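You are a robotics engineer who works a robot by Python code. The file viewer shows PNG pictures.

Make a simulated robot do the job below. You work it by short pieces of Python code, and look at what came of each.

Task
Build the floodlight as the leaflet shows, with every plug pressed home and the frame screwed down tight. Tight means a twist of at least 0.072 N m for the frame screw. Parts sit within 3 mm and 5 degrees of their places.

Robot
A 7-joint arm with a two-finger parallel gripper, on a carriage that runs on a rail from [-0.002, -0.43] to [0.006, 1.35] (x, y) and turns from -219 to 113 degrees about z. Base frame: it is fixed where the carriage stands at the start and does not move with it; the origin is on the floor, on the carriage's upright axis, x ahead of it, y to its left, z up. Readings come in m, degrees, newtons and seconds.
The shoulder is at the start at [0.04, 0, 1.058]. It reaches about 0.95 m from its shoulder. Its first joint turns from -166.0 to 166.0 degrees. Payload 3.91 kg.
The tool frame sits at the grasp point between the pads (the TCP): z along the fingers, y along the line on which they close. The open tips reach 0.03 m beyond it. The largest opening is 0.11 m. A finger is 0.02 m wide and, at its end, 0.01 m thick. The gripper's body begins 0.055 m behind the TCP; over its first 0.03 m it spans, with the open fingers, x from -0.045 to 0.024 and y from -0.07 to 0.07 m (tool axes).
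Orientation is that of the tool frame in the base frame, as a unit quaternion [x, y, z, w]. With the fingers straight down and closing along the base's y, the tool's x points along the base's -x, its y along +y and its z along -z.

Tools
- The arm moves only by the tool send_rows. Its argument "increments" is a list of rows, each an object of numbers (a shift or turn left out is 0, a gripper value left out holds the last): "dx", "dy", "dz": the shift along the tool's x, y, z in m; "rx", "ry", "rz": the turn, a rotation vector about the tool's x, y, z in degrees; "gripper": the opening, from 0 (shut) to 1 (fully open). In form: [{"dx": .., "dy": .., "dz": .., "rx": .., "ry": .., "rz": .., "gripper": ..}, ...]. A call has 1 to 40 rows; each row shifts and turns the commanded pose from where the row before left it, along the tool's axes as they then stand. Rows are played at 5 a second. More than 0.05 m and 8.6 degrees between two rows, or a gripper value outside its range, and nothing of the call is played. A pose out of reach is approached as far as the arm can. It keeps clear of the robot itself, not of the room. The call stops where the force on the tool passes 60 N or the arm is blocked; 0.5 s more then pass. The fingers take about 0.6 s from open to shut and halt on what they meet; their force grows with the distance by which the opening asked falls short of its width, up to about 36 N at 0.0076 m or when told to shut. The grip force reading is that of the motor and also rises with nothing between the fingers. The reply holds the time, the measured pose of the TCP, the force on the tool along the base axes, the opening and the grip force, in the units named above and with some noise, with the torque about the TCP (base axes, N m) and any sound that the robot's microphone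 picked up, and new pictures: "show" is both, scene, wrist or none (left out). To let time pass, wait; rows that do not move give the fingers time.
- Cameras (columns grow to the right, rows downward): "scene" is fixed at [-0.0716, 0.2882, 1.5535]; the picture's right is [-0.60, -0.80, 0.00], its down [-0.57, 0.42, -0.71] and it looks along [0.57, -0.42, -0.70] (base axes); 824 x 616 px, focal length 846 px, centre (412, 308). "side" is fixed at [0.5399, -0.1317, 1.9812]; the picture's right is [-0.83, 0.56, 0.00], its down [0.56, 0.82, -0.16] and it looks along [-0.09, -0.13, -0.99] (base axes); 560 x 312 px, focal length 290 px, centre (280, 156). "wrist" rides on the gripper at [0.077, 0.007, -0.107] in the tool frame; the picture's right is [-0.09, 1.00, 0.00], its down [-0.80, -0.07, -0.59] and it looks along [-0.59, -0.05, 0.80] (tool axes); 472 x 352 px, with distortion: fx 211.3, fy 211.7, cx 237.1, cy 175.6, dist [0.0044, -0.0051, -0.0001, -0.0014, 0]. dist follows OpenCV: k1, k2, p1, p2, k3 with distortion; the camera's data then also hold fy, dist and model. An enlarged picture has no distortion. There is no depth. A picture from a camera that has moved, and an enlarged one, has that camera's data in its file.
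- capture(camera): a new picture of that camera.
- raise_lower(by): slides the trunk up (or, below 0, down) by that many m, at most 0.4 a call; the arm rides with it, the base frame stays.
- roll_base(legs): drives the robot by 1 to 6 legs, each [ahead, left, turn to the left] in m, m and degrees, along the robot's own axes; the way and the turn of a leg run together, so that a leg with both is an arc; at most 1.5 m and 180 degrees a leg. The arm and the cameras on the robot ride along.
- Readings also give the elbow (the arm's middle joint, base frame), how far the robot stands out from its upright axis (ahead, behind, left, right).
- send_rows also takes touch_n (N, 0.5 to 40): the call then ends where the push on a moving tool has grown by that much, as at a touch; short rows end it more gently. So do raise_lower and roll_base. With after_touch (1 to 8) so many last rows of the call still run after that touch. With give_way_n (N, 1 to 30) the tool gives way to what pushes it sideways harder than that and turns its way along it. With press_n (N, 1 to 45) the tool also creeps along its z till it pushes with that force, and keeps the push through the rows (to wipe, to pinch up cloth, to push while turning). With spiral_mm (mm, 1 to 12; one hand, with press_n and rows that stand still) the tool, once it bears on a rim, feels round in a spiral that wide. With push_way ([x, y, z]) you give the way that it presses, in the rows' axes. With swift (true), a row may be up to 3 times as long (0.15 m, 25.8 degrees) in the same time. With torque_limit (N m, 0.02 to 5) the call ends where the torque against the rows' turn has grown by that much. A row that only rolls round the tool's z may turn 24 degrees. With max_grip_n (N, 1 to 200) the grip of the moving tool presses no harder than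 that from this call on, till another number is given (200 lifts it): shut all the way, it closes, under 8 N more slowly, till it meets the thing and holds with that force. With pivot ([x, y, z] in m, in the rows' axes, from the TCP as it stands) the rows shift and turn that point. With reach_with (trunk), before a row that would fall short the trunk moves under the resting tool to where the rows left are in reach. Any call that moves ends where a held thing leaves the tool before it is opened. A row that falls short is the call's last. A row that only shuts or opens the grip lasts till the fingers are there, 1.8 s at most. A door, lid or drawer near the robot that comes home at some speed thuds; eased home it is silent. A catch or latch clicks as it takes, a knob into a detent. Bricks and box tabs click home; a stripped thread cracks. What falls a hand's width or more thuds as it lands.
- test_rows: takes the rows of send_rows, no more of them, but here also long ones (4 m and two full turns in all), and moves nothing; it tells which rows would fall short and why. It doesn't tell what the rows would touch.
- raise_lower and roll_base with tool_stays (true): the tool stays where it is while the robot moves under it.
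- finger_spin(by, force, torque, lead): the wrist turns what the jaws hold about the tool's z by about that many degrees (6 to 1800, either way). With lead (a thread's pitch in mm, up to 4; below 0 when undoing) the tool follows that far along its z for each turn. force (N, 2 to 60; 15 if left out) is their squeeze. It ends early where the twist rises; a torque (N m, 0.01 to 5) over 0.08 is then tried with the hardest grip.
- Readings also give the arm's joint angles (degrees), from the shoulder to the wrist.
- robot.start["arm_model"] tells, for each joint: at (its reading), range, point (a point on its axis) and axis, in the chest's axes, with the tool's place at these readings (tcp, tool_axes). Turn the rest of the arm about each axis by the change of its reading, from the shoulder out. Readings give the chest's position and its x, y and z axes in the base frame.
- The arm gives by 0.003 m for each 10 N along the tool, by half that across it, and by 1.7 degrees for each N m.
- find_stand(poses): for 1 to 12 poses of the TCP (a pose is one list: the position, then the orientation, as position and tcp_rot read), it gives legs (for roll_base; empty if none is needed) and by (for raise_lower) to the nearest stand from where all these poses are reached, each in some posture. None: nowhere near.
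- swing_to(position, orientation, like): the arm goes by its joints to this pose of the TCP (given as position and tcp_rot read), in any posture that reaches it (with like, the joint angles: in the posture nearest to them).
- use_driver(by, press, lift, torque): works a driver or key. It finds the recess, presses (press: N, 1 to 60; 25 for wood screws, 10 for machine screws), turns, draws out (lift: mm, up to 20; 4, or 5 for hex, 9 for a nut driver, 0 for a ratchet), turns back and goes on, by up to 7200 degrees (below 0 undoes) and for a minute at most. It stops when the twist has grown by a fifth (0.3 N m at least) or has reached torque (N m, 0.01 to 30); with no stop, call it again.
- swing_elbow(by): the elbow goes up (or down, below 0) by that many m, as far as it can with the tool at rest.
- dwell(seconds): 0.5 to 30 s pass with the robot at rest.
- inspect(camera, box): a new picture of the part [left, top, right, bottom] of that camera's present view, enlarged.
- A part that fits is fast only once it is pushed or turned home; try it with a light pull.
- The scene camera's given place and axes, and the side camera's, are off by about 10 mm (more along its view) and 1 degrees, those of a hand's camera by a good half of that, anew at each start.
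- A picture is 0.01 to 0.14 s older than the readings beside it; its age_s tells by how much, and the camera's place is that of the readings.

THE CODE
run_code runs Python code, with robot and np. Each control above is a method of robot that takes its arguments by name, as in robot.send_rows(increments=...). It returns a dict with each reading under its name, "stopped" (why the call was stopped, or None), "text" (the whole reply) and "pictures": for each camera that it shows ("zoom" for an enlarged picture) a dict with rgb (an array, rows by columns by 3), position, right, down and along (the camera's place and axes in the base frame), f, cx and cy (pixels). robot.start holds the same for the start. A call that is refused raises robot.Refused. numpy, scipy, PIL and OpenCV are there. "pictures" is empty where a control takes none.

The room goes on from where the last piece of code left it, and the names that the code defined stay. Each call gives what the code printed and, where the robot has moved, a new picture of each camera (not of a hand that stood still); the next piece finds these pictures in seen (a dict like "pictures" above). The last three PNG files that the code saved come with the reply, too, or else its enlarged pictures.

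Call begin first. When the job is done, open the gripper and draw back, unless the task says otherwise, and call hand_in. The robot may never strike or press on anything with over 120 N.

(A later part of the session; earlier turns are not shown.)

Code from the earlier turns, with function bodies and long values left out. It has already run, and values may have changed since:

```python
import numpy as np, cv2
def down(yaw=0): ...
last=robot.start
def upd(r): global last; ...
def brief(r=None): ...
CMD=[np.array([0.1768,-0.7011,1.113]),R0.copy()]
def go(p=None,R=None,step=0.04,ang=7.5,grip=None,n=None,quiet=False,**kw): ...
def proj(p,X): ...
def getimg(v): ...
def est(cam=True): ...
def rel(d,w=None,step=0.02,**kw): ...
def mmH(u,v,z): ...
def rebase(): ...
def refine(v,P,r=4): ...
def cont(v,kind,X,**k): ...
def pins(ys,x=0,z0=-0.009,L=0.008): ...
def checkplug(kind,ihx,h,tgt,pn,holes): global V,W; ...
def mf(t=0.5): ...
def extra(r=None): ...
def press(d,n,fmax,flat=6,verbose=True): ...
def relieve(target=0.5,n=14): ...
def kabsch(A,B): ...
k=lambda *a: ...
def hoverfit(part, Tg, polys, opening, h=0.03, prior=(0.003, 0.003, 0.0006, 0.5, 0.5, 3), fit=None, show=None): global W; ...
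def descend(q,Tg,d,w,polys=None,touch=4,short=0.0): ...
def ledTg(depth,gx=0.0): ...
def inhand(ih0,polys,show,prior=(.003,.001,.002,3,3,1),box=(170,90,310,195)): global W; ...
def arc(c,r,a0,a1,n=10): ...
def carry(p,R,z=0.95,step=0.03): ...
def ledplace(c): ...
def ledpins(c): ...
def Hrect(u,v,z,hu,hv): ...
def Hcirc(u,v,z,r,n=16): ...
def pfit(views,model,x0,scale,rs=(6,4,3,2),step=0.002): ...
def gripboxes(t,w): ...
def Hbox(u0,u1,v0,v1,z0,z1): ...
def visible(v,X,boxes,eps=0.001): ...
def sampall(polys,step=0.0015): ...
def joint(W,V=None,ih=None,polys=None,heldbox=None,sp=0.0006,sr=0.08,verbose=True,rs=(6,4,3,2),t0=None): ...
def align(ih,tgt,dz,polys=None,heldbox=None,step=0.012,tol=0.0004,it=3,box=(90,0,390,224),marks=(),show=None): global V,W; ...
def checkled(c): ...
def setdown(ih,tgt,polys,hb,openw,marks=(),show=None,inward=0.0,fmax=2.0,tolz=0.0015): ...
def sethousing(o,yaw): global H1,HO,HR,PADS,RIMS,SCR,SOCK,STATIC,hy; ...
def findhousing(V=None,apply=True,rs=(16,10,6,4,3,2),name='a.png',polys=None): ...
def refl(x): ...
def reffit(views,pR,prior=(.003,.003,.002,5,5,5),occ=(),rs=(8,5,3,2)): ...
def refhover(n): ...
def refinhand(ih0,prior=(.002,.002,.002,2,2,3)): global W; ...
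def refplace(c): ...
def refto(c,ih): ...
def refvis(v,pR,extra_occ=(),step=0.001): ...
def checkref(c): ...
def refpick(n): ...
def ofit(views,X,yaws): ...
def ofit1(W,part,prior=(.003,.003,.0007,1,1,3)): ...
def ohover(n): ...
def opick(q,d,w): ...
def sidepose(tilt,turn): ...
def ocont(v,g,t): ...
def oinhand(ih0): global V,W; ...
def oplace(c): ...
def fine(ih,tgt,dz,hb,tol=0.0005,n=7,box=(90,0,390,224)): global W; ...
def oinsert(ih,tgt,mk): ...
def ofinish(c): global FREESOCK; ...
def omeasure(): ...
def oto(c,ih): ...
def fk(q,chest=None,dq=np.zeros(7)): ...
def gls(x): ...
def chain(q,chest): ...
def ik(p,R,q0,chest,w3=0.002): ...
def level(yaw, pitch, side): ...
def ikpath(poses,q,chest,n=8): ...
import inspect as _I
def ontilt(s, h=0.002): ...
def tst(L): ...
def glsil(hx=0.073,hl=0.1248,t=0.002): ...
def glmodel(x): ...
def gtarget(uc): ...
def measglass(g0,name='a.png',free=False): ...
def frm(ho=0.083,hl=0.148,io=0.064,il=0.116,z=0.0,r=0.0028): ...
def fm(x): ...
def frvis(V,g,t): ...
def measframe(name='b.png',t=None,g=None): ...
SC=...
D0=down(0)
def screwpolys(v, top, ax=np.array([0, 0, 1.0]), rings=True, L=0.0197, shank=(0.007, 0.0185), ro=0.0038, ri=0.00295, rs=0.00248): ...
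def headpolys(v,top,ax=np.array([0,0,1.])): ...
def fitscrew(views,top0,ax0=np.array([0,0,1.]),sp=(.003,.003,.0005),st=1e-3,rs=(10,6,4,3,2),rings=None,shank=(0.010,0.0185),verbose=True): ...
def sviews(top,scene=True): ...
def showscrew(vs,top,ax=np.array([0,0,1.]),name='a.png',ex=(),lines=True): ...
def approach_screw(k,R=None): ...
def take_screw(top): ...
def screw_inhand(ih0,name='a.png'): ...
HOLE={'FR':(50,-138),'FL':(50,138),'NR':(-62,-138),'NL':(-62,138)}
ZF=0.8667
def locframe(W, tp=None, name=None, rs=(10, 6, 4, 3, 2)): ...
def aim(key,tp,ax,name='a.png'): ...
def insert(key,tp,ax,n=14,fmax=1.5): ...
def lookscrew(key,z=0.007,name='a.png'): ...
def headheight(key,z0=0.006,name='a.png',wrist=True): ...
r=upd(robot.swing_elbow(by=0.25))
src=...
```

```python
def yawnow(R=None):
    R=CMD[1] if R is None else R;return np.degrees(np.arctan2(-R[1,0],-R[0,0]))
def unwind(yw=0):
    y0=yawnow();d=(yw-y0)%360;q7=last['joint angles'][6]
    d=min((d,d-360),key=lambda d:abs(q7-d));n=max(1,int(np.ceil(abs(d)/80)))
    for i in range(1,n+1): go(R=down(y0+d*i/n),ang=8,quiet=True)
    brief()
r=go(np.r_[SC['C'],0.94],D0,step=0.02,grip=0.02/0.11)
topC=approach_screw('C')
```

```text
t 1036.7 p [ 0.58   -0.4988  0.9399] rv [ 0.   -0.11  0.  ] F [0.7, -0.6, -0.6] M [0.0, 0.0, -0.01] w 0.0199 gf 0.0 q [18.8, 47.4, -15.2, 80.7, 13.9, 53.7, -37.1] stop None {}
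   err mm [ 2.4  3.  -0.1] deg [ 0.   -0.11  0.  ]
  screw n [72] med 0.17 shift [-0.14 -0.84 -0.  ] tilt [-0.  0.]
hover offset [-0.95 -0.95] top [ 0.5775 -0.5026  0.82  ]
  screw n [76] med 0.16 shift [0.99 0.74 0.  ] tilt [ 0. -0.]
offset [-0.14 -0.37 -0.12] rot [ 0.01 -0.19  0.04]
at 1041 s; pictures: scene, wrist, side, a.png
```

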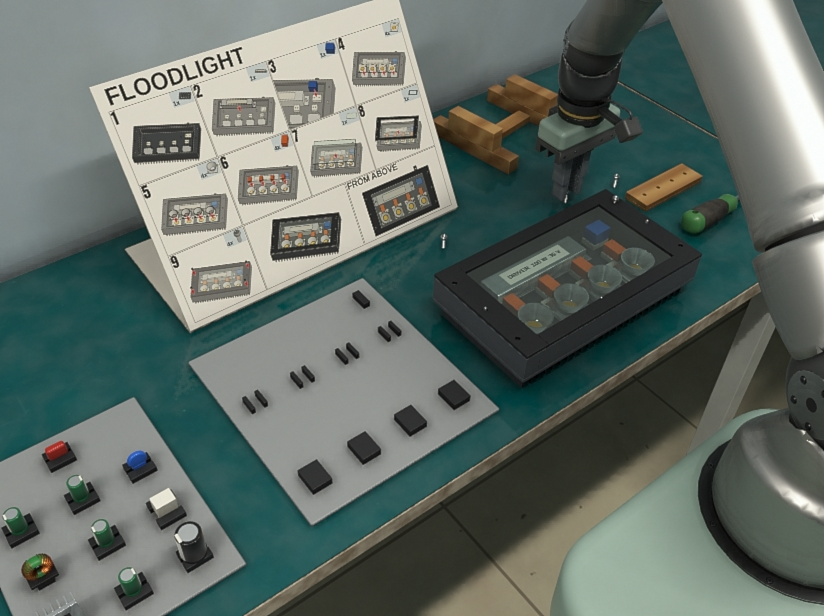

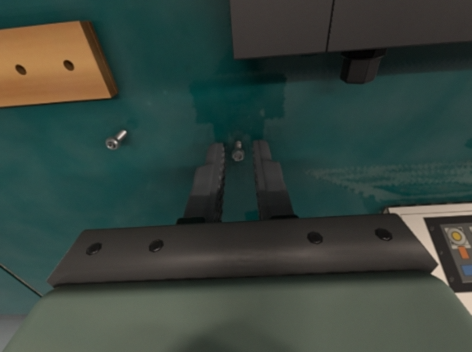

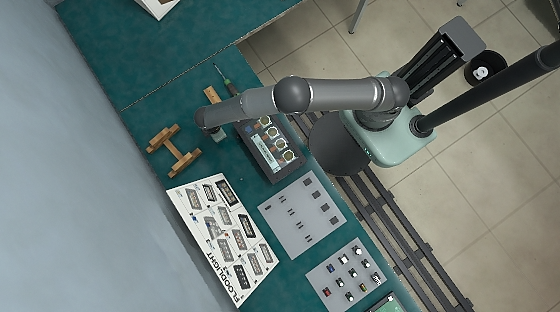

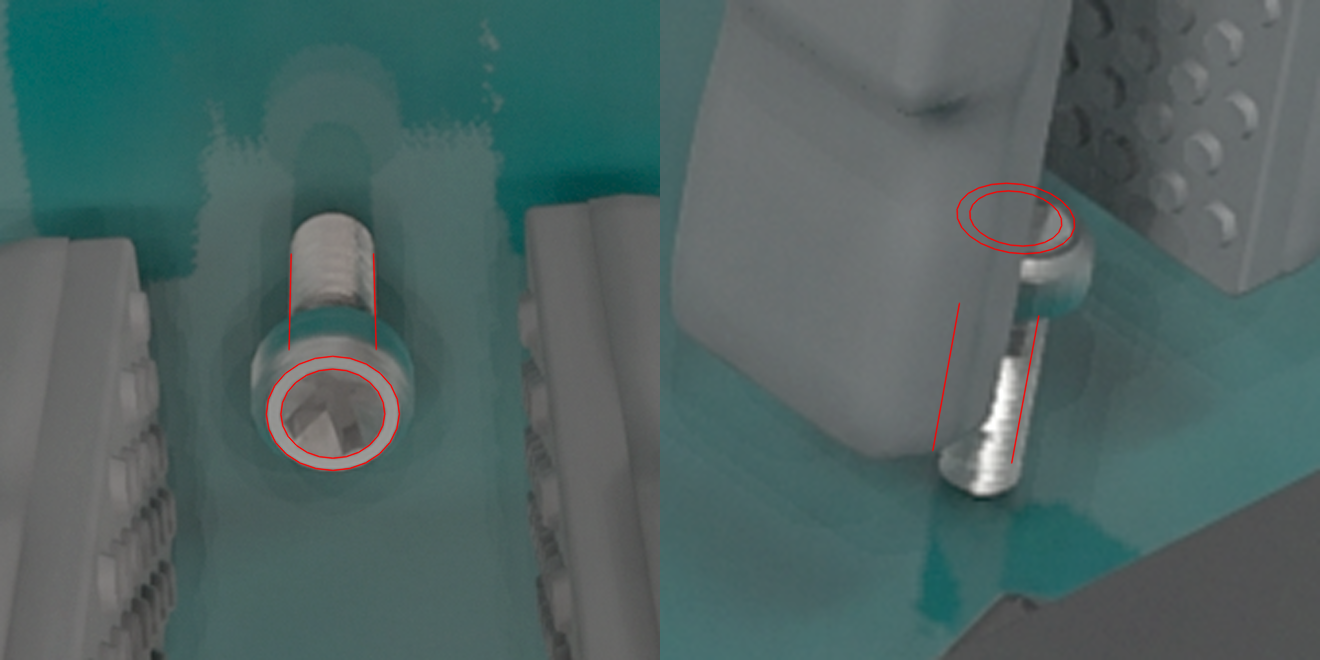

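```python
def to_hole(key,tp,ax):
    h=mmH(*HOLE[key],ZF);tip=tp-0.0195*ax
    go(np.r_[CMD[0][:2],0.945],step=0.02,quiet=True)
    go(np.r_[h[:2],0.945],step=0.025,quiet=True)
    go(h+[0,0,0.011]-D0@tip,D0,step=0.008)
    e,W=aim(key,tp,ax,None)
    go(CMD[0]-e*[0.9,0.9,1]+[0,0,0.004],step=0.004,quiet=True)
    for i in range(4):
        e,W=aim(key,tp,ax,'b.png')
        if np.abs(e[:2]).max()<0.0004: break
        if i<3: go(CMD[0]-e*[0.8,0.8,0],quiet=True)
    return e
ih0=take_screw(topC)
tpS,axS=screw_inhand(ih0)
if last['grip_width']>0.007 and np.degrees(np.arccos(-axS[2]))<5:
    e=to_hole('NL',tpS,axS)
```

```text
0.0145 0.015 0.0 [1.1, -0.8, 0.6] [] None
0.0108 0.011 0.1 [-0.9, 0.1, -1.3] [] None
0.006 0.0083 7.7 [-0.3, 0.0, 0.6] [] None
0.0 0.0076 36.2 [0.4, 0.2, -0.7] [] None
grip 0.0076 36.0
  screw n [70, 22] med 0.15 shift [-0.07  0.55  0.1 ] tilt [-1.6 -0.1]
in hand: top [ 0.3   0.18 25.02] tip [ 0.33 -0.36 44.51] axis [-0.002  0.028 -1.   ]
t 1051.0 p [ 0.3723 -0.2089  0.9208] rv [0.23 0.11 0.  ] F [1.3, -0.2, 0.1] M [-0.02, 0.04, -0.01] w 0.0076 gf 36.4 q [-12.2, 19.8, -13.2, 138.1, 11.8, 23.1, -10.8] stop None {}
   err mm [-1.3  1.5 -1.4] deg [0.23 0.11 0.  ]
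  frame n 157 med 0.31 shift [-0.39 -0.09]
tip-hole [-0.27  1.08 10.06] top-hole [-0.21  1.55 29.56] tool rot [0.18 0.09 0.05]
  frame n 139 med 0.17 shift [0.27 0.23]
tip-hole [0.42 0.6  4.94] top-hole [ 0.48  1.07 24.44] tool rot [0.19 0.08 0.1 ]
  frame n 143 med 0.21 shift [0.26 0.24]
tip-hole [0.43 0.59 4.94] top-hole [ 0.49  1.06 24.44] tool rot [0.19 0.08 0.1 ]
  frame n 97 med 0.09 shift [-0.66  0.04]
tip-hole [ 1.33 -0.23  5.07] top-hole [ 1.37  0.25 24.57] tool rot [0.17 0.02 0.05]
  frame n 123 med 0.23 shift [0.08 0.1 ]
tip-hole [-1.57 -0.41  5.05] top-hole [-1.5   0.06 24.54] tool rot [0.2  0.11 0.04]
at 1055 s; pictures: scene, wrist, side, a.png, b.png
```

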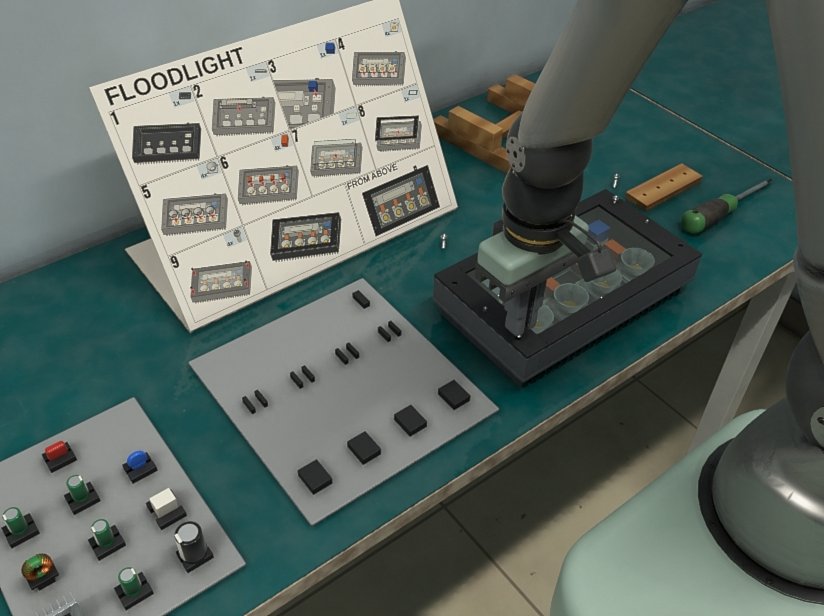

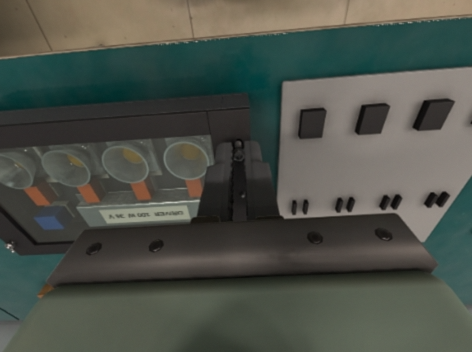

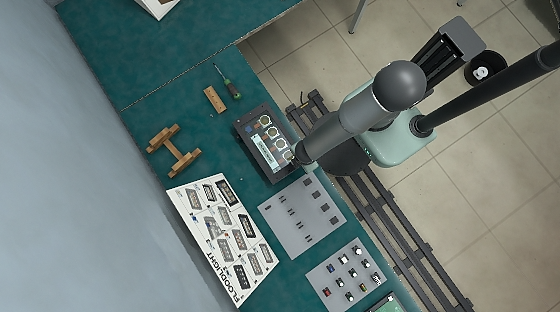

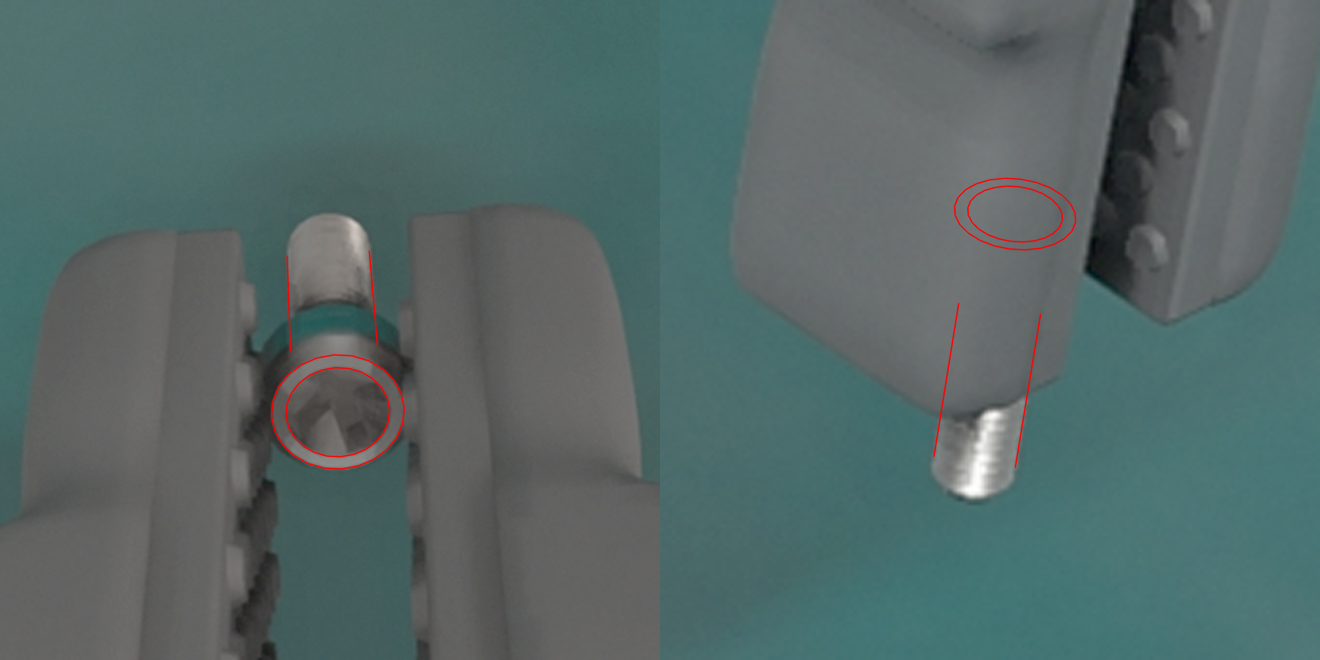

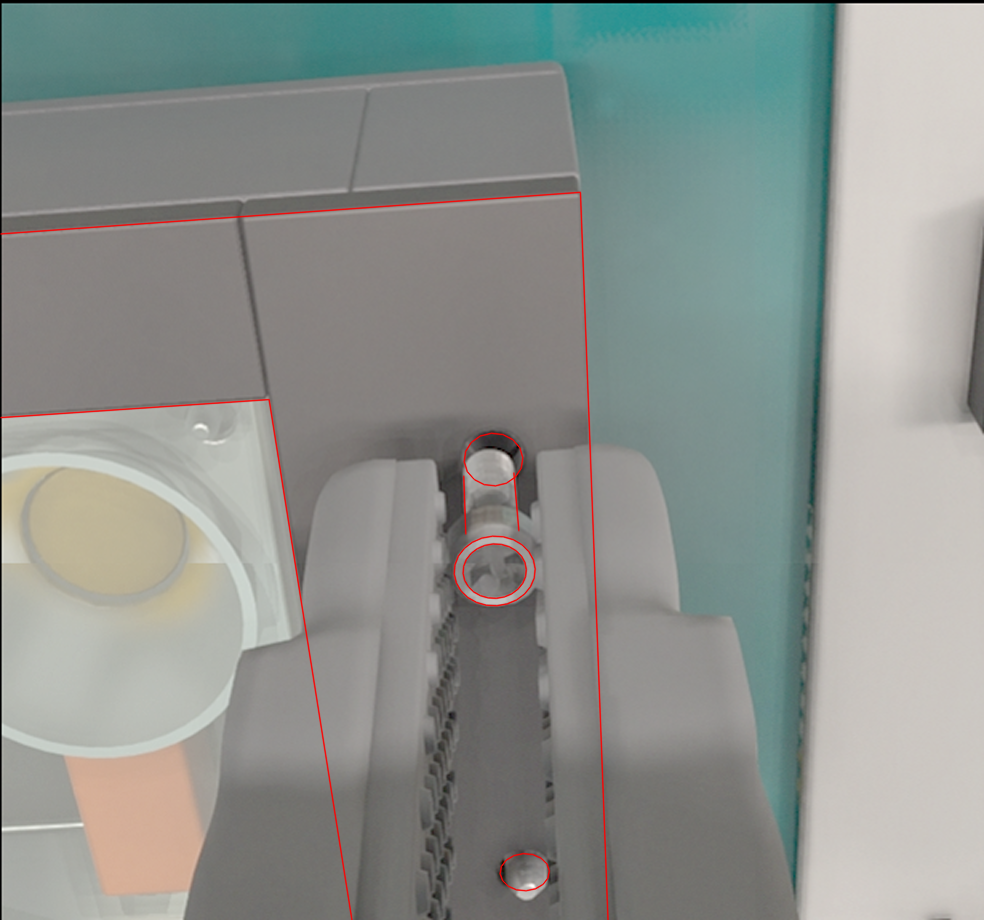

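```python
go(CMD[0]+[0.0010,0.0002,-0.0015],quiet=True)
e,W=aim('NL',tpS,axS,'a.png');print(est(False)[0],CMD[0])
if np.abs(e[:2]).max()>0.0004:
    go(CMD[0]-e*[0.6,0.6,0]-[0,0,0.001],quiet=True)
    e,W=aim('NL',tpS,axS,'b.png');print(est(False)[0],CMD[0])
```

```text
frame n 124 med 0.28 shift [-0.   -0.12]
tip-hole [-0.09 -0.2   3.76] top-hole [-0.03  0.26 23.26] tool rot [0.2  0.09 0.05]
[ 0.3735 -0.211   0.9149] [ 0.3731 -0.212   0.9146]
at 1056 s; pictures: scene, wrist, side, a.png
```

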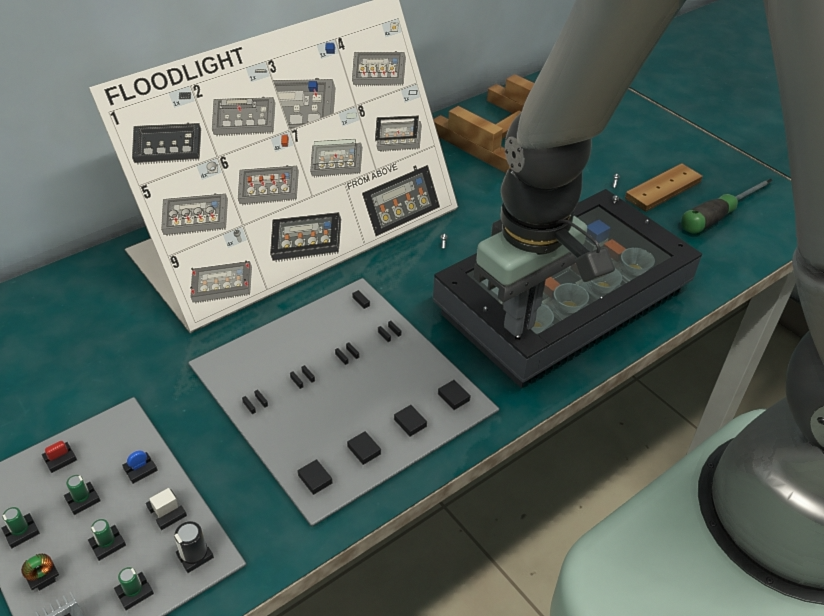

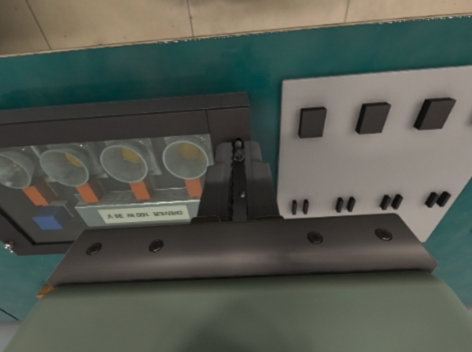

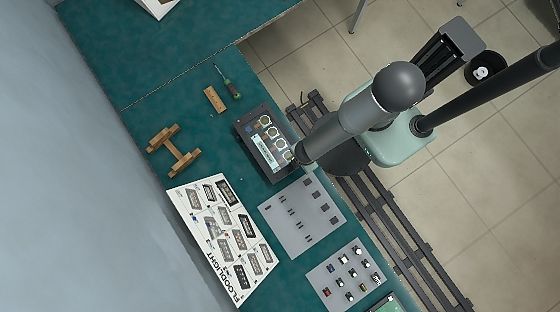

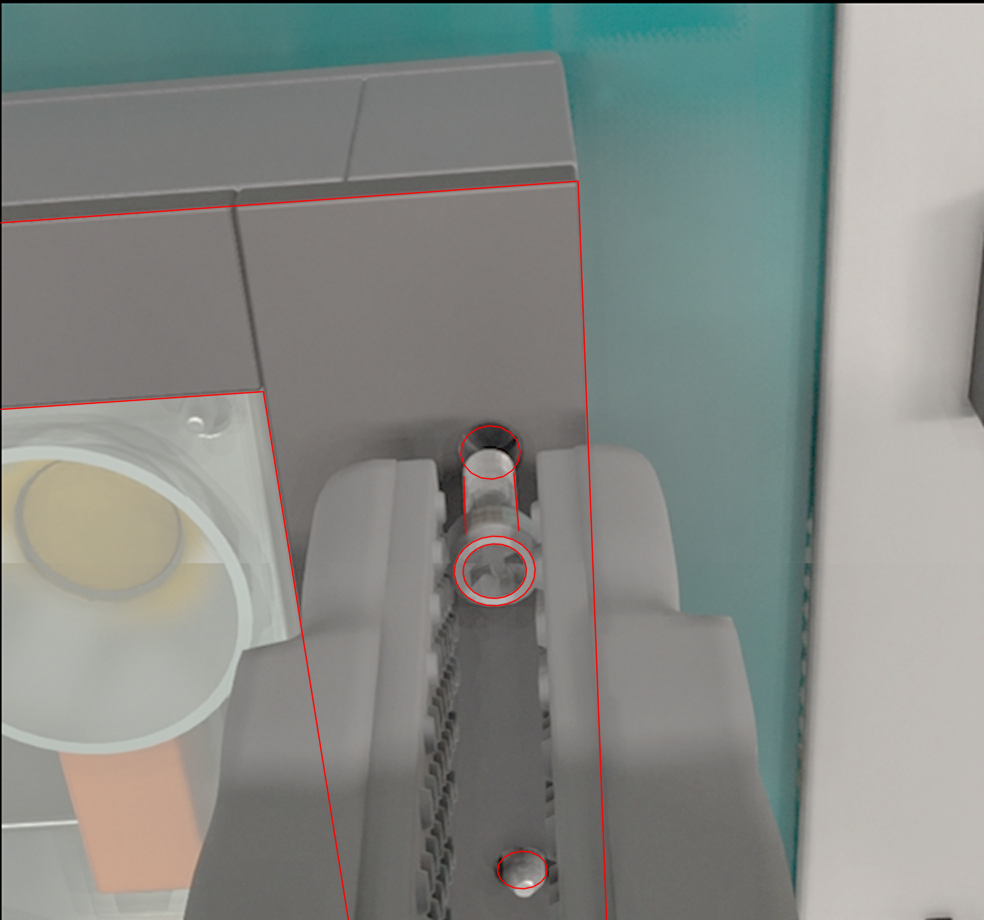

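```python
def insert(key,tp,ax,n=18,fmax=1.3):
    h=mmH(*HOLE[key],ZF)
    for i in range(n):
        r=rel([0,0,-0.001],quiet=True);x=extra();f=mf();t=est(False);tip=t[0]+t[1]@(tp-0.0195*ax)
        print(i,((tip-h)*1e3).round(1),f.round(2),last['grip_width'],last['finger_force'],x,extra())
        if r['stopped'] or f[2]>fmax or np.linalg.norm(f[:2])>4 or (tip-h)[2]<-0.0128: break
    return (tip-h)[2],f
r=rel([0,0,-0.002],quiet=True)
d,f=insert('NL',tpS,axS)
e,W=aim('NL',tpS,axS)
```

```text
0 [ 0.3 -0.3  0.7] [-0.14  0.17 -0.04] 0.0076 36.4 [] []
1 [ 0.1 -0.2 -0.3] [-0.22 -0.28  0.  ] 0.0076 35.7 [] []
2 [-0.4 -0.5 -0.6] [ 0.3  -0.03  0.06] 0.0076 36.5 [] []
3 [ 0.2 -0.8 -2. ] [ 0.22 -0.46 -0.42] 0.0076 36.2 [] []
4 [ 0.2 -0.6 -3.3] [ 0.06 -0.69 -0.02] 0.0076 36.2 [] []
5 [-0.6 -0.9 -4. ] [0.39 0.34 0.05] 0.0076 35.7 [] []
6 [-0.5 -0.8 -5.4] [0.28 0.05 0.65] 0.0076 36.2 [] []
7 [ 0.1 -0.6 -5.6] [ 0.    0.11 -0.49] 0.0076 36.2 [] []
8 [-0.6  0.  -7.1] [-0.01 -0.23  0.2 ] 0.0076 36.2 [] []
9 [-0.5 -0.5 -7.7] [ 0.03 -0.2  -0.41] 0.0076 36.2 [] []
10 [-0.1 -0.3 -9.2] [ 0.12 -0.24 -0.14] 0.0076 35.7 [] []
11 [-0.3 -0.6 -9.9] [-0.01 -0.16 -0.23] 0.0076 35.9 [] []
12 [  0.2  -0.9 -11.1] [-1.12 -1.82 -0.12] 0.0076 35.7 [] []
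13 [ -0.1  -0.  -12. ] [-0.34 -1.25 -0.21] 0.0076 36.3 [] []
14 [ -0.2  -0.3 -12.2] [ 1.37 -2.45  2.89] 0.0076 35.7 [] []
  frame n 98 med 0.22 shift [ 0.06 -0.18]
tip-hole [ -0.33  -0.29 -12.04] top-hole [-0.3   0.22  7.46] tool rot [ 0.08 -0.02  0.04]
at 1072 s; pictures: scene, wrist, side, a.png
```

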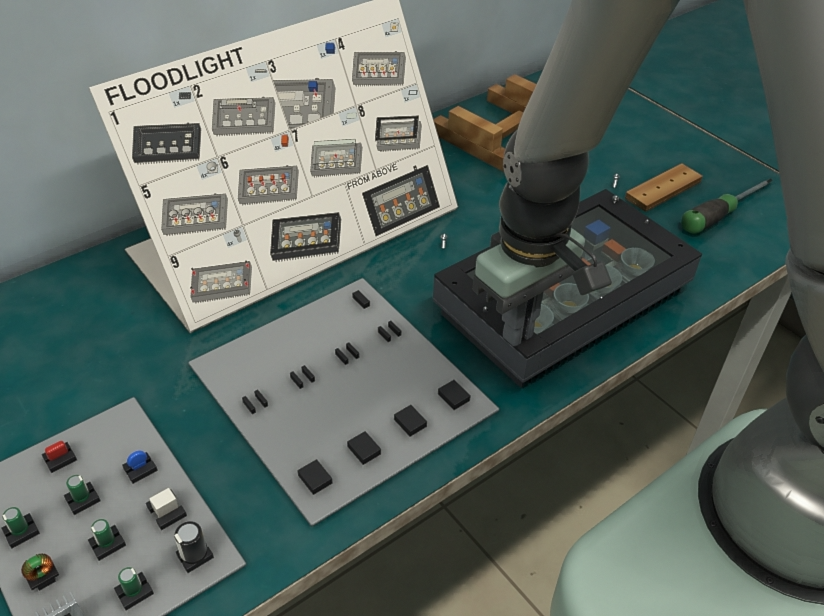

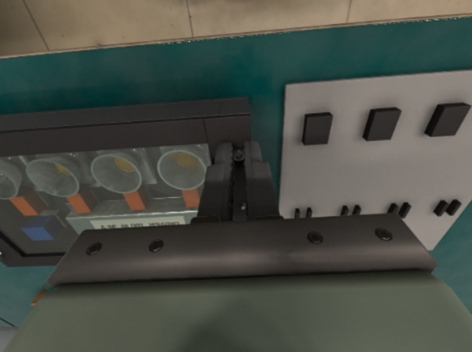

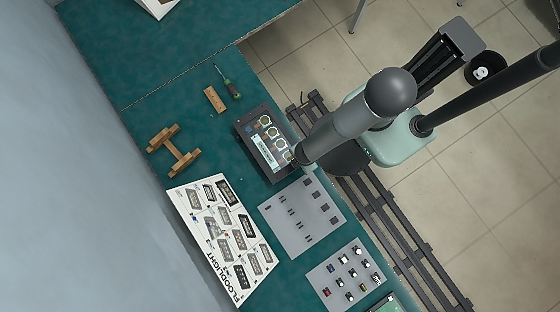

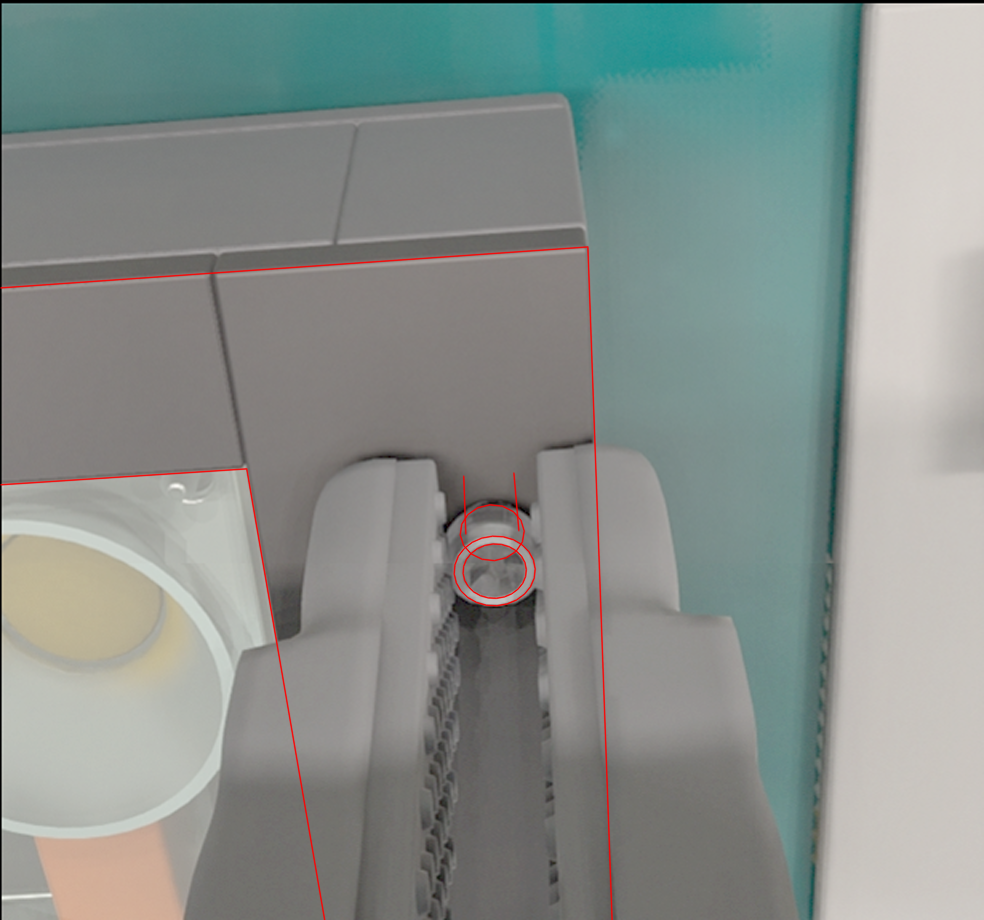

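```python
def spin(by,force=12,torque=0.08,lead=0.8):
    kw=dict(by=by,force=force,torque=torque)
    if lead: kw['lead']=lead
    r=upd(robot.finger_spin(**kw));skip=('tcp_rot','elbow','trunk','robot x','stands','chest')
    print(' | '.join(l for l in r['text'].split('\n') if not l.startswith(skip)));rebase();return r
def leave(key,dz=0.03):
    rel([0,0,0.008],step=0.004,quiet=True);rel([0,0,dz-0.008],step=0.012,quiet=True);unwind()
r=spin(360)
leave('NL',0.05)
z=headheight('NL')
```

```text
time: 1089.1 | position: [0.3751, -0.2109, 0.898] | ft_force: [0.0, 0.5, 0.8] | mean force: [-0.13, -0.13, 0.01] | moment: [0.0, -0.01, 0.0] | grip_width: 0.0156 | finger_force: 0.1 | joint angles: [-43.5, 32.8, -48.9, 138.6, 55.2, 30.1, 129.0] | fingers rolled: 360.0 | strokes: 3
t 1098.2 p [ 0.3731 -0.2099  0.949 ] rv [-0.23 -0.23  0.46] F [-0.9, -0.5, 0.3] M [0.02, 0.03, 0.02] w 0.0156 gf 0.0 q [-15.5, 15.4, -16.4, 137.8, 8.9, 27.4, -8.3] stop None {}
head top above frame mm 6.9 score 78
crop origin 361 259 scale 7
crop origin 361 259 scale 7
crop origin 168 118 scale 5
at 1098 s; pictures: scene, wrist, side, a.png
```

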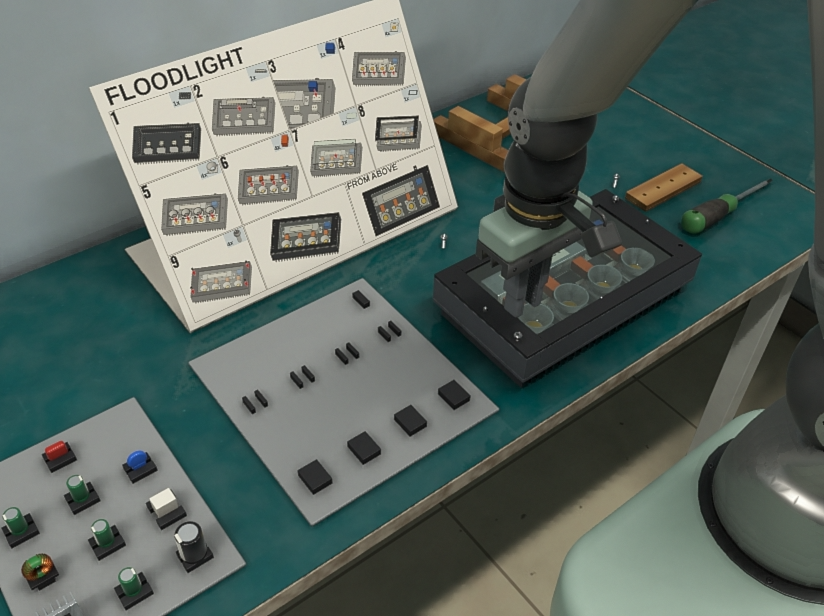

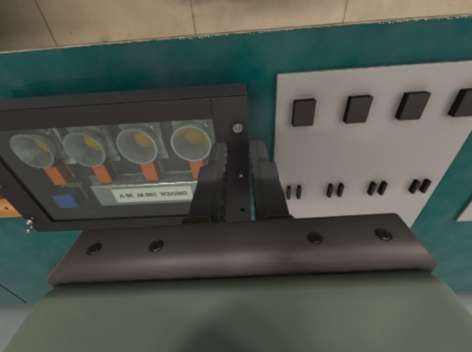

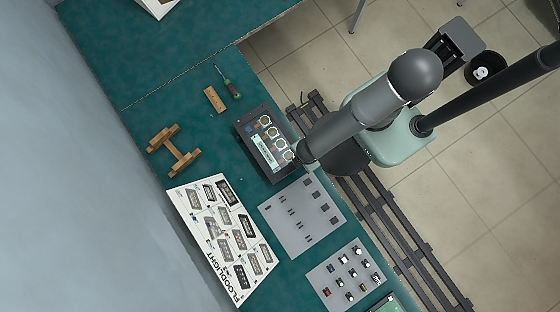

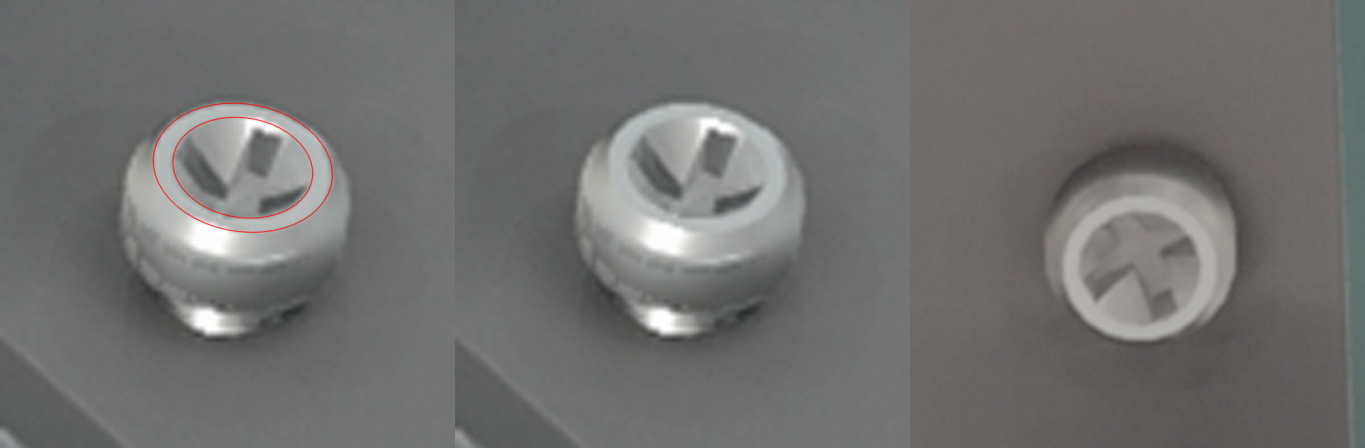

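```python
r=go(np.r_[SC['A'],0.945],D0,step=0.025,grip=0.02/0.11)
topA=approach_screw('A')
```

```text
t 1100.6 p [ 0.6044 -0.2959  0.9452] rv [-0.23  0.    0.11] F [0.4, 0.3, 1.3] M [0.03, 0.0, -0.04] w 0.02 gf 0.1 q [-2.2, 41.8, -15.5, 90.9, 13.4, 49.2, -18.0] stop None {}
   err mm [ 0.4 -1.3  0.2] deg [-0.23  0.    0.11]
  screw n [72] med 0.16 shift [-1.22  0.25 -0.  ] tilt [-0.  0.]
hover offset [-1.38 -0.1 ] top [ 0.6028 -0.2943  0.82  ]
  screw n [74] med 0.16 shift [1.12 0.81 0.  ] tilt [ 0. -0.]
offset [-0.13 -0.54 -1.14] rot [-0.2  -0.12  0.12]
  screw n [74] med 0.18 shift [1.03 0.45 0.  ] tilt [ 0. -0.]
offset [ 0.06 -0.56 -0.59] rot [-0.2  -0.07  0.11]
  screw n [76] med 0.14 shift [0.47 0.18 0.  ] tilt [ 0. -0.]
offset [0.33 0.26 0.71] rot [-0.22 -0.07  0.12]
at 1107 s; pictures: scene, wrist, side, a.png
```

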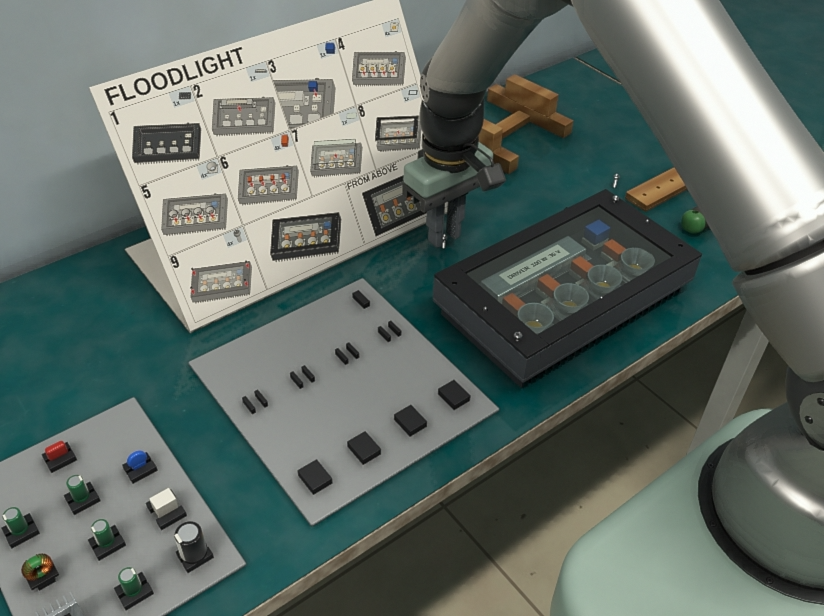

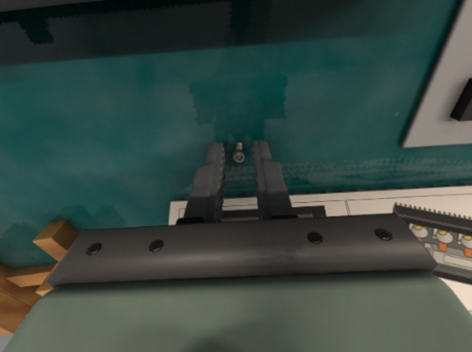

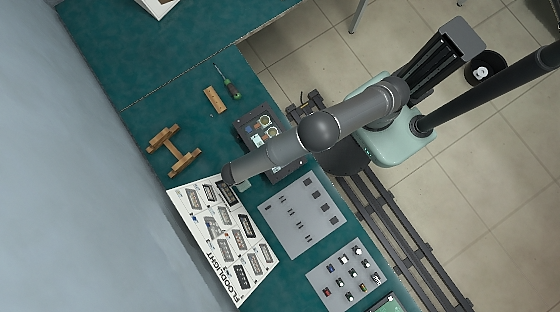

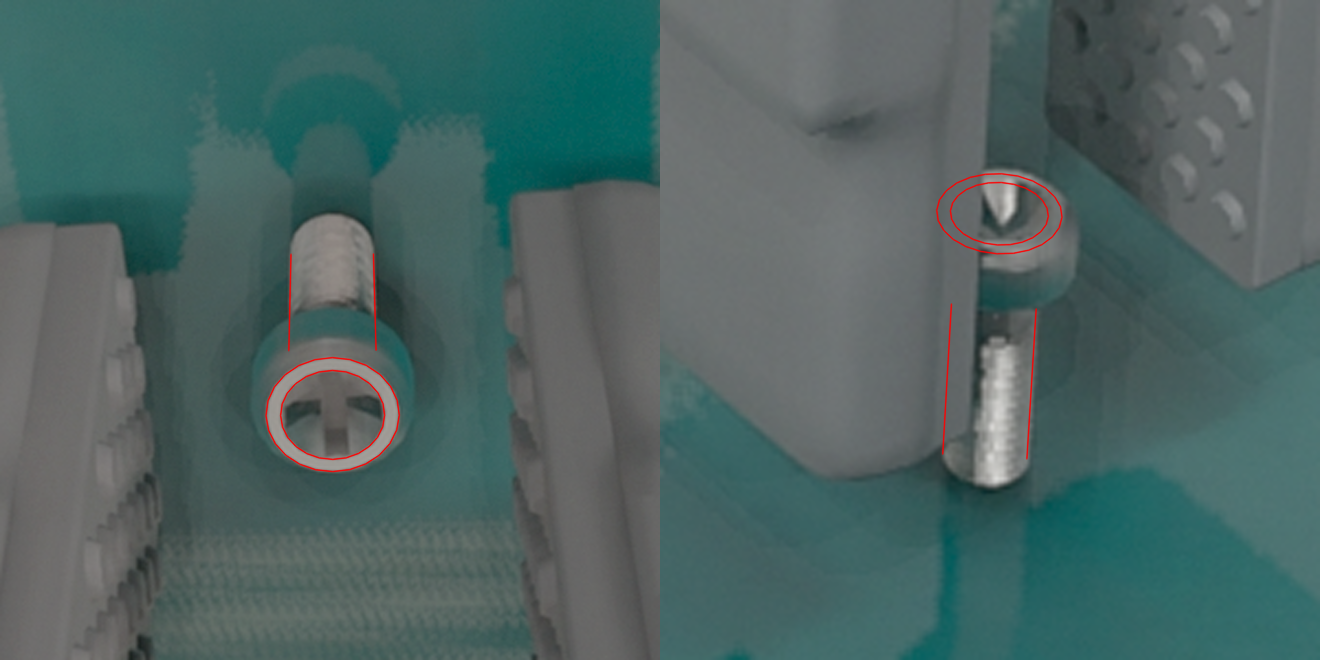

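```python
def to_hole(key,tp,ax):
    h=mmH(*HOLE[key],ZF);tip=tp-0.0195*ax
    go(np.r_[CMD[0][:2],0.945],step=0.02,quiet=True)
    go(np.r_[h[:2],0.945],step=0.025,quiet=True)
    go(h+[0,0,0.012]-D0@tip,D0,step=0.008)
    e,W=aim(key,tp,ax,None)
    go(CMD[0]-e*[0.8,0.8,1]+[0,0,0.006],step=0.004,quiet=True)
    for i in range(4):
        e,W=aim(key,tp,ax,'b.png')
        if np.abs(e[:2]).max()<0.00045: break
        if i<3: go(CMD[0]-e*[0.55,0.55,0]-[0,0,0.001],quiet=True)
    return e
ih0=take_screw(topA)
tpS,axS=screw_inhand(ih0)
if last['grip_width']>0.007 and np.degrees(np.arccos(-axS[2]))<5:
    e=to_hole('FL',tpS,axS)
```

```text
0.0145 0.015 0.1 [0.2, -0.5, -0.3] [] None
0.0108 0.0109 0.0 [-0.4, -0.5, -0.6] [] None
0.006 0.0083 9.3 [0.5, 0.5, 0.3] [] None
0.0 0.0083 9.0 [-0.3, -0.2, 0.3] [] None
grip 0.0083 9.5
  screw n [75, 10] med 0.37 shift [ 0.27 -0.27 -0.42] tilt [-0.3 -4.1]
in hand: top [-0.56  0.08 24.74] tip [-1.92  0.07 44.19] axis [ 0.07   0.001 -0.998]
t 1119.6 p [ 0.4841 -0.2118  0.921 ] rv [-0.11  0.    0.23] F [0.8, -0.2, -0.3] M [0.03, -0.01, -0.01] w 0.0083 gf 9.3 q [-12.4, 30.3, -14.8, 118.2, 13.3, 33.0, -11.3] stop None {}
   err mm [ 0.7 -0.1 -1.9] deg [-0.11  0.    0.23]
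  frame n 185 med 0.28 shift [-0.18 -0.9 ]
tip-hole [ 0.53  1.57 10.41] top-hole [-0.85  1.64 29.86] tool rot [-0.16 -0.07  0.03]
  frame n 166 med 0.11 shift [0.02 0.13]
tip-hole [-0.17  0.74  6.55] top-hole [-1.56  0.81 26.  ] tool rot [-0.16 -0.08  0.1 ]
  frame n 151 med 0.09 shift [-0.31 -0.51]
tip-hole [ 0.05 -0.6   5.58] top-hole [-1.32 -0.54 25.03] tool rot [-0.15 -0.05  0.1 ]
  frame n 151 med 0.12 shift [-0.3  -0.49]
tip-hole [ 0.04 -0.63  5.55] top-hole [-1.33 -0.57 25.  ] tool rot [-0.15 -0.05  0.1 ]
  frame n 136 med 0.14 shift [-0.89 -0.12]
tip-hole [ 0.39 -0.71  3.98] top-hole [-0.98 -0.65 23.43] tool rot [-0.17 -0.05  0.09]
at 1124 s; pictures: scene, wrist, side, a.png, b.png
```

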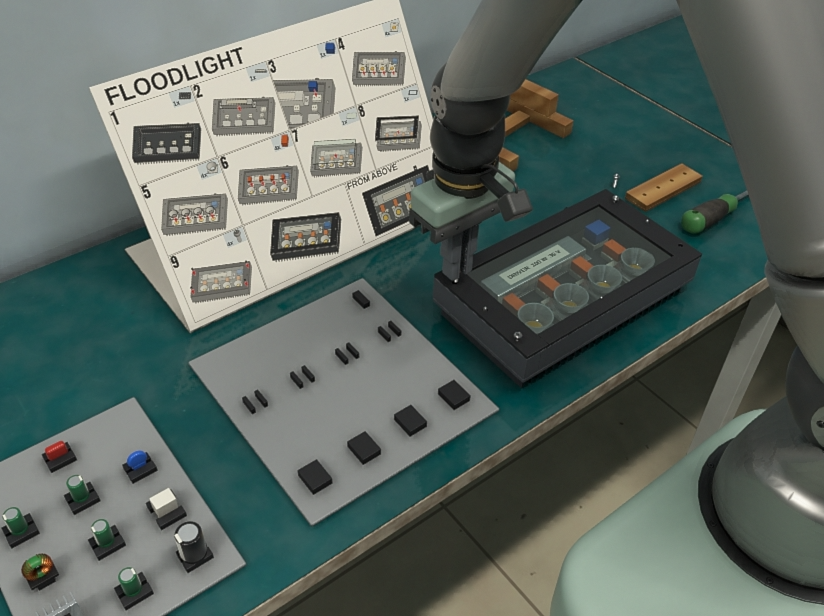

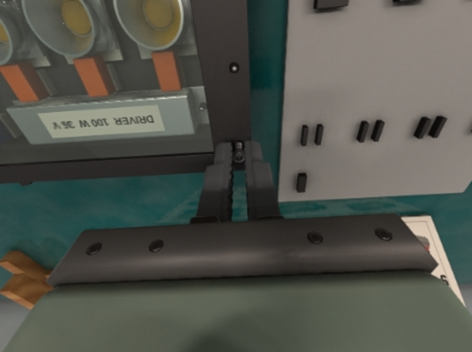

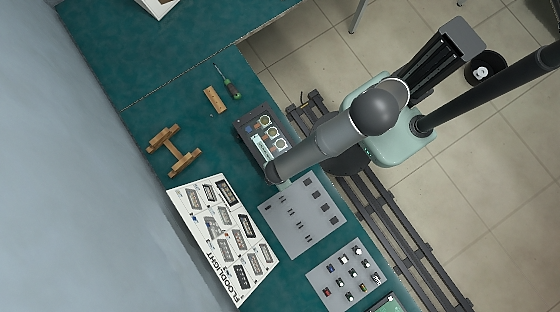

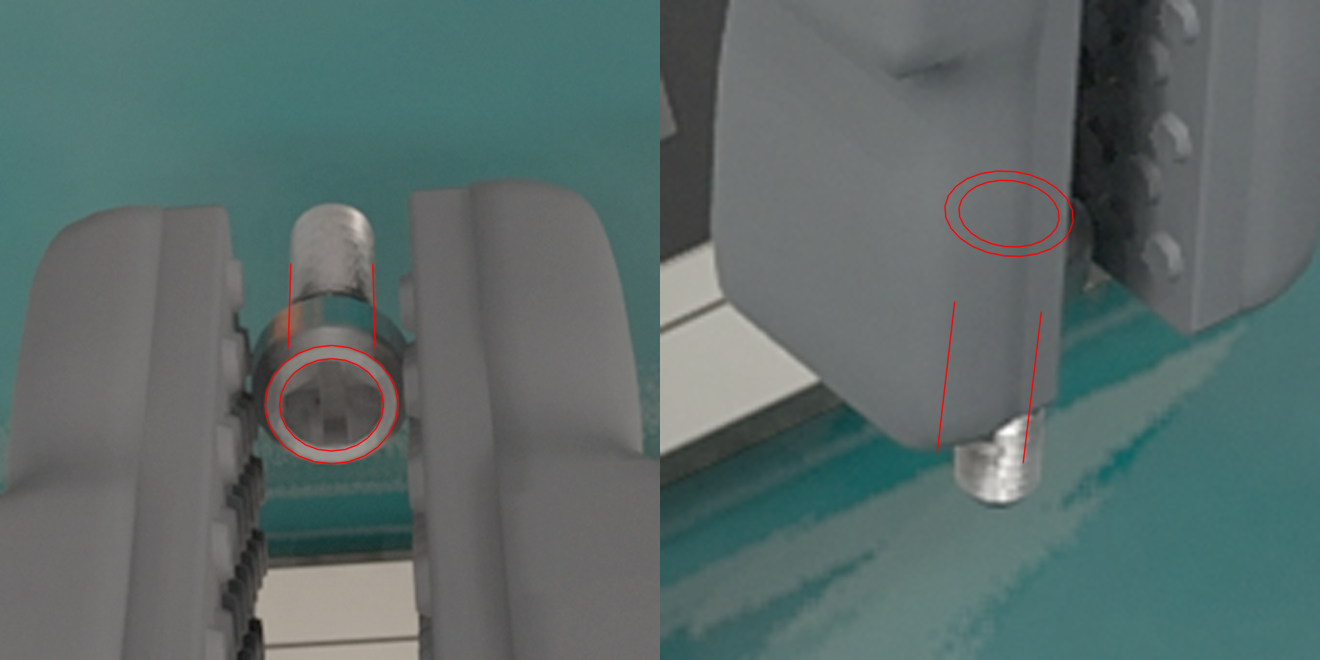

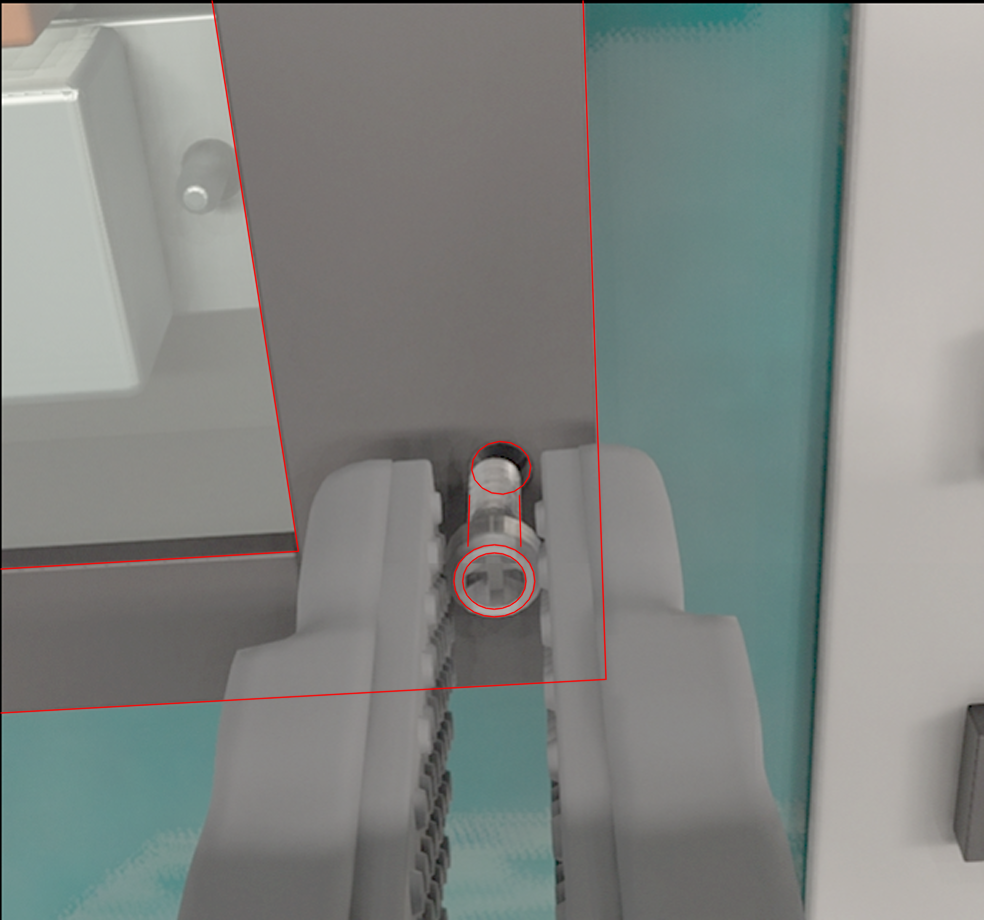

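```python
def screw_inhand(ih0,name='a.png'):
    t=est();top=t[0]+t[1]@ih0[0];vs=sviews(top);t=vs[0]['tool'];v=vs[0]
    top=t[0]+t[1]@ih0[0];ax=t[1]@ih0[1][:,2]
    top1,ax1=fitscrew(vs[:1],top,ax,sp=(.002,.002,1e-5),st=2,shank=(0.010,0.0188))
    # the tip's outline gives the lean toward the camera
    u0=proj(v,top1)[0];u1=proj(v,top1-0.0195*ax1)[0];d=(u1-u0)/np.linalg.norm(u1-u0)
    s=np.arange(60,115,0.25);q=(u0+s[:,None]*d).astype(np.float32)
    pr=cv2.remap(getimg(v),q[:,0][None],q[:,1][None],cv2.INTER_LINEAR)[0];gq=np.linalg.norm(pr[4:]-pr[:-4],axis=1)*(s[2:-2]>78)
    print('tip outline at px',s[2:-2][gq.argmax()],'(upright: about 91)')
    showscrew(vs,top1,ax1,name)
    tp=t[1].T@(top1-t[0]);a=t[1].T@ax1;a[0]=0;a/=np.linalg.norm(a);print('in hand: top',(tp*1e3).round(2),'tip',((tp-0.0195*a)*1e3).round(2),'axis',a.round(3))
    return tp,a
tpS,axS=screw_inhand(ih0)
e,W=aim('FL',tpS,axS,None)
for i in range(4):
    if np.abs(e[:2]).max()<0.00045: break
    go(CMD[0]-e*[0.6,0.6,0],quiet=True)
    e,W=aim('FL',tpS,axS,'b.png')
```

```text
screw n [74] med 0.16 shift [ 0.01 -0.24  0.  ] tilt [ 0.1 -0.2]
tip outline at px 91.5 (upright: about 91)
in hand: top [-0.31  0.11 24.32] tip [-0.31  0.22 43.82] axis [ 0.    -0.006 -1.   ]
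  frame n 136 med 0.16 shift [-0.91 -0.11]
tip-hole [-1.19 -0.57  4.35] top-hole [-1.21 -0.63 23.85] tool rot [-0.17 -0.05  0.09]
  frame n 145 med 0.16 shift [-0.29 -0.48]
tip-hole [-0.82  0.31  3.67] top-hole [-0.85  0.26 23.17] tool rot [-0.18 -0.11  0.08]
  frame n 171 med 0.27 shift [ 0.07 -0.44]
tip-hole [0.73 0.47 4.4 ] top-hole [ 0.72  0.42 23.9 ] tool rot [-0.17 -0.05  0.07]
  frame n 161 med 0.17 shift [-0.68 -0.25]
tip-hole [-0.18  1.09  4.51] top-hole [-0.2   1.04 24.01] tool rot [-0.17 -0.06  0.09]
  frame n 160 med 0.14 shift [ 0.39 -0.37]
tip-hole [-0.26 -0.21  5.01] top-hole [-0.3  -0.26 24.51] tool rot [-0.17 -0.13  0.06]
at 1128 s; pictures: scene, wrist, side, a.png, b.png
```

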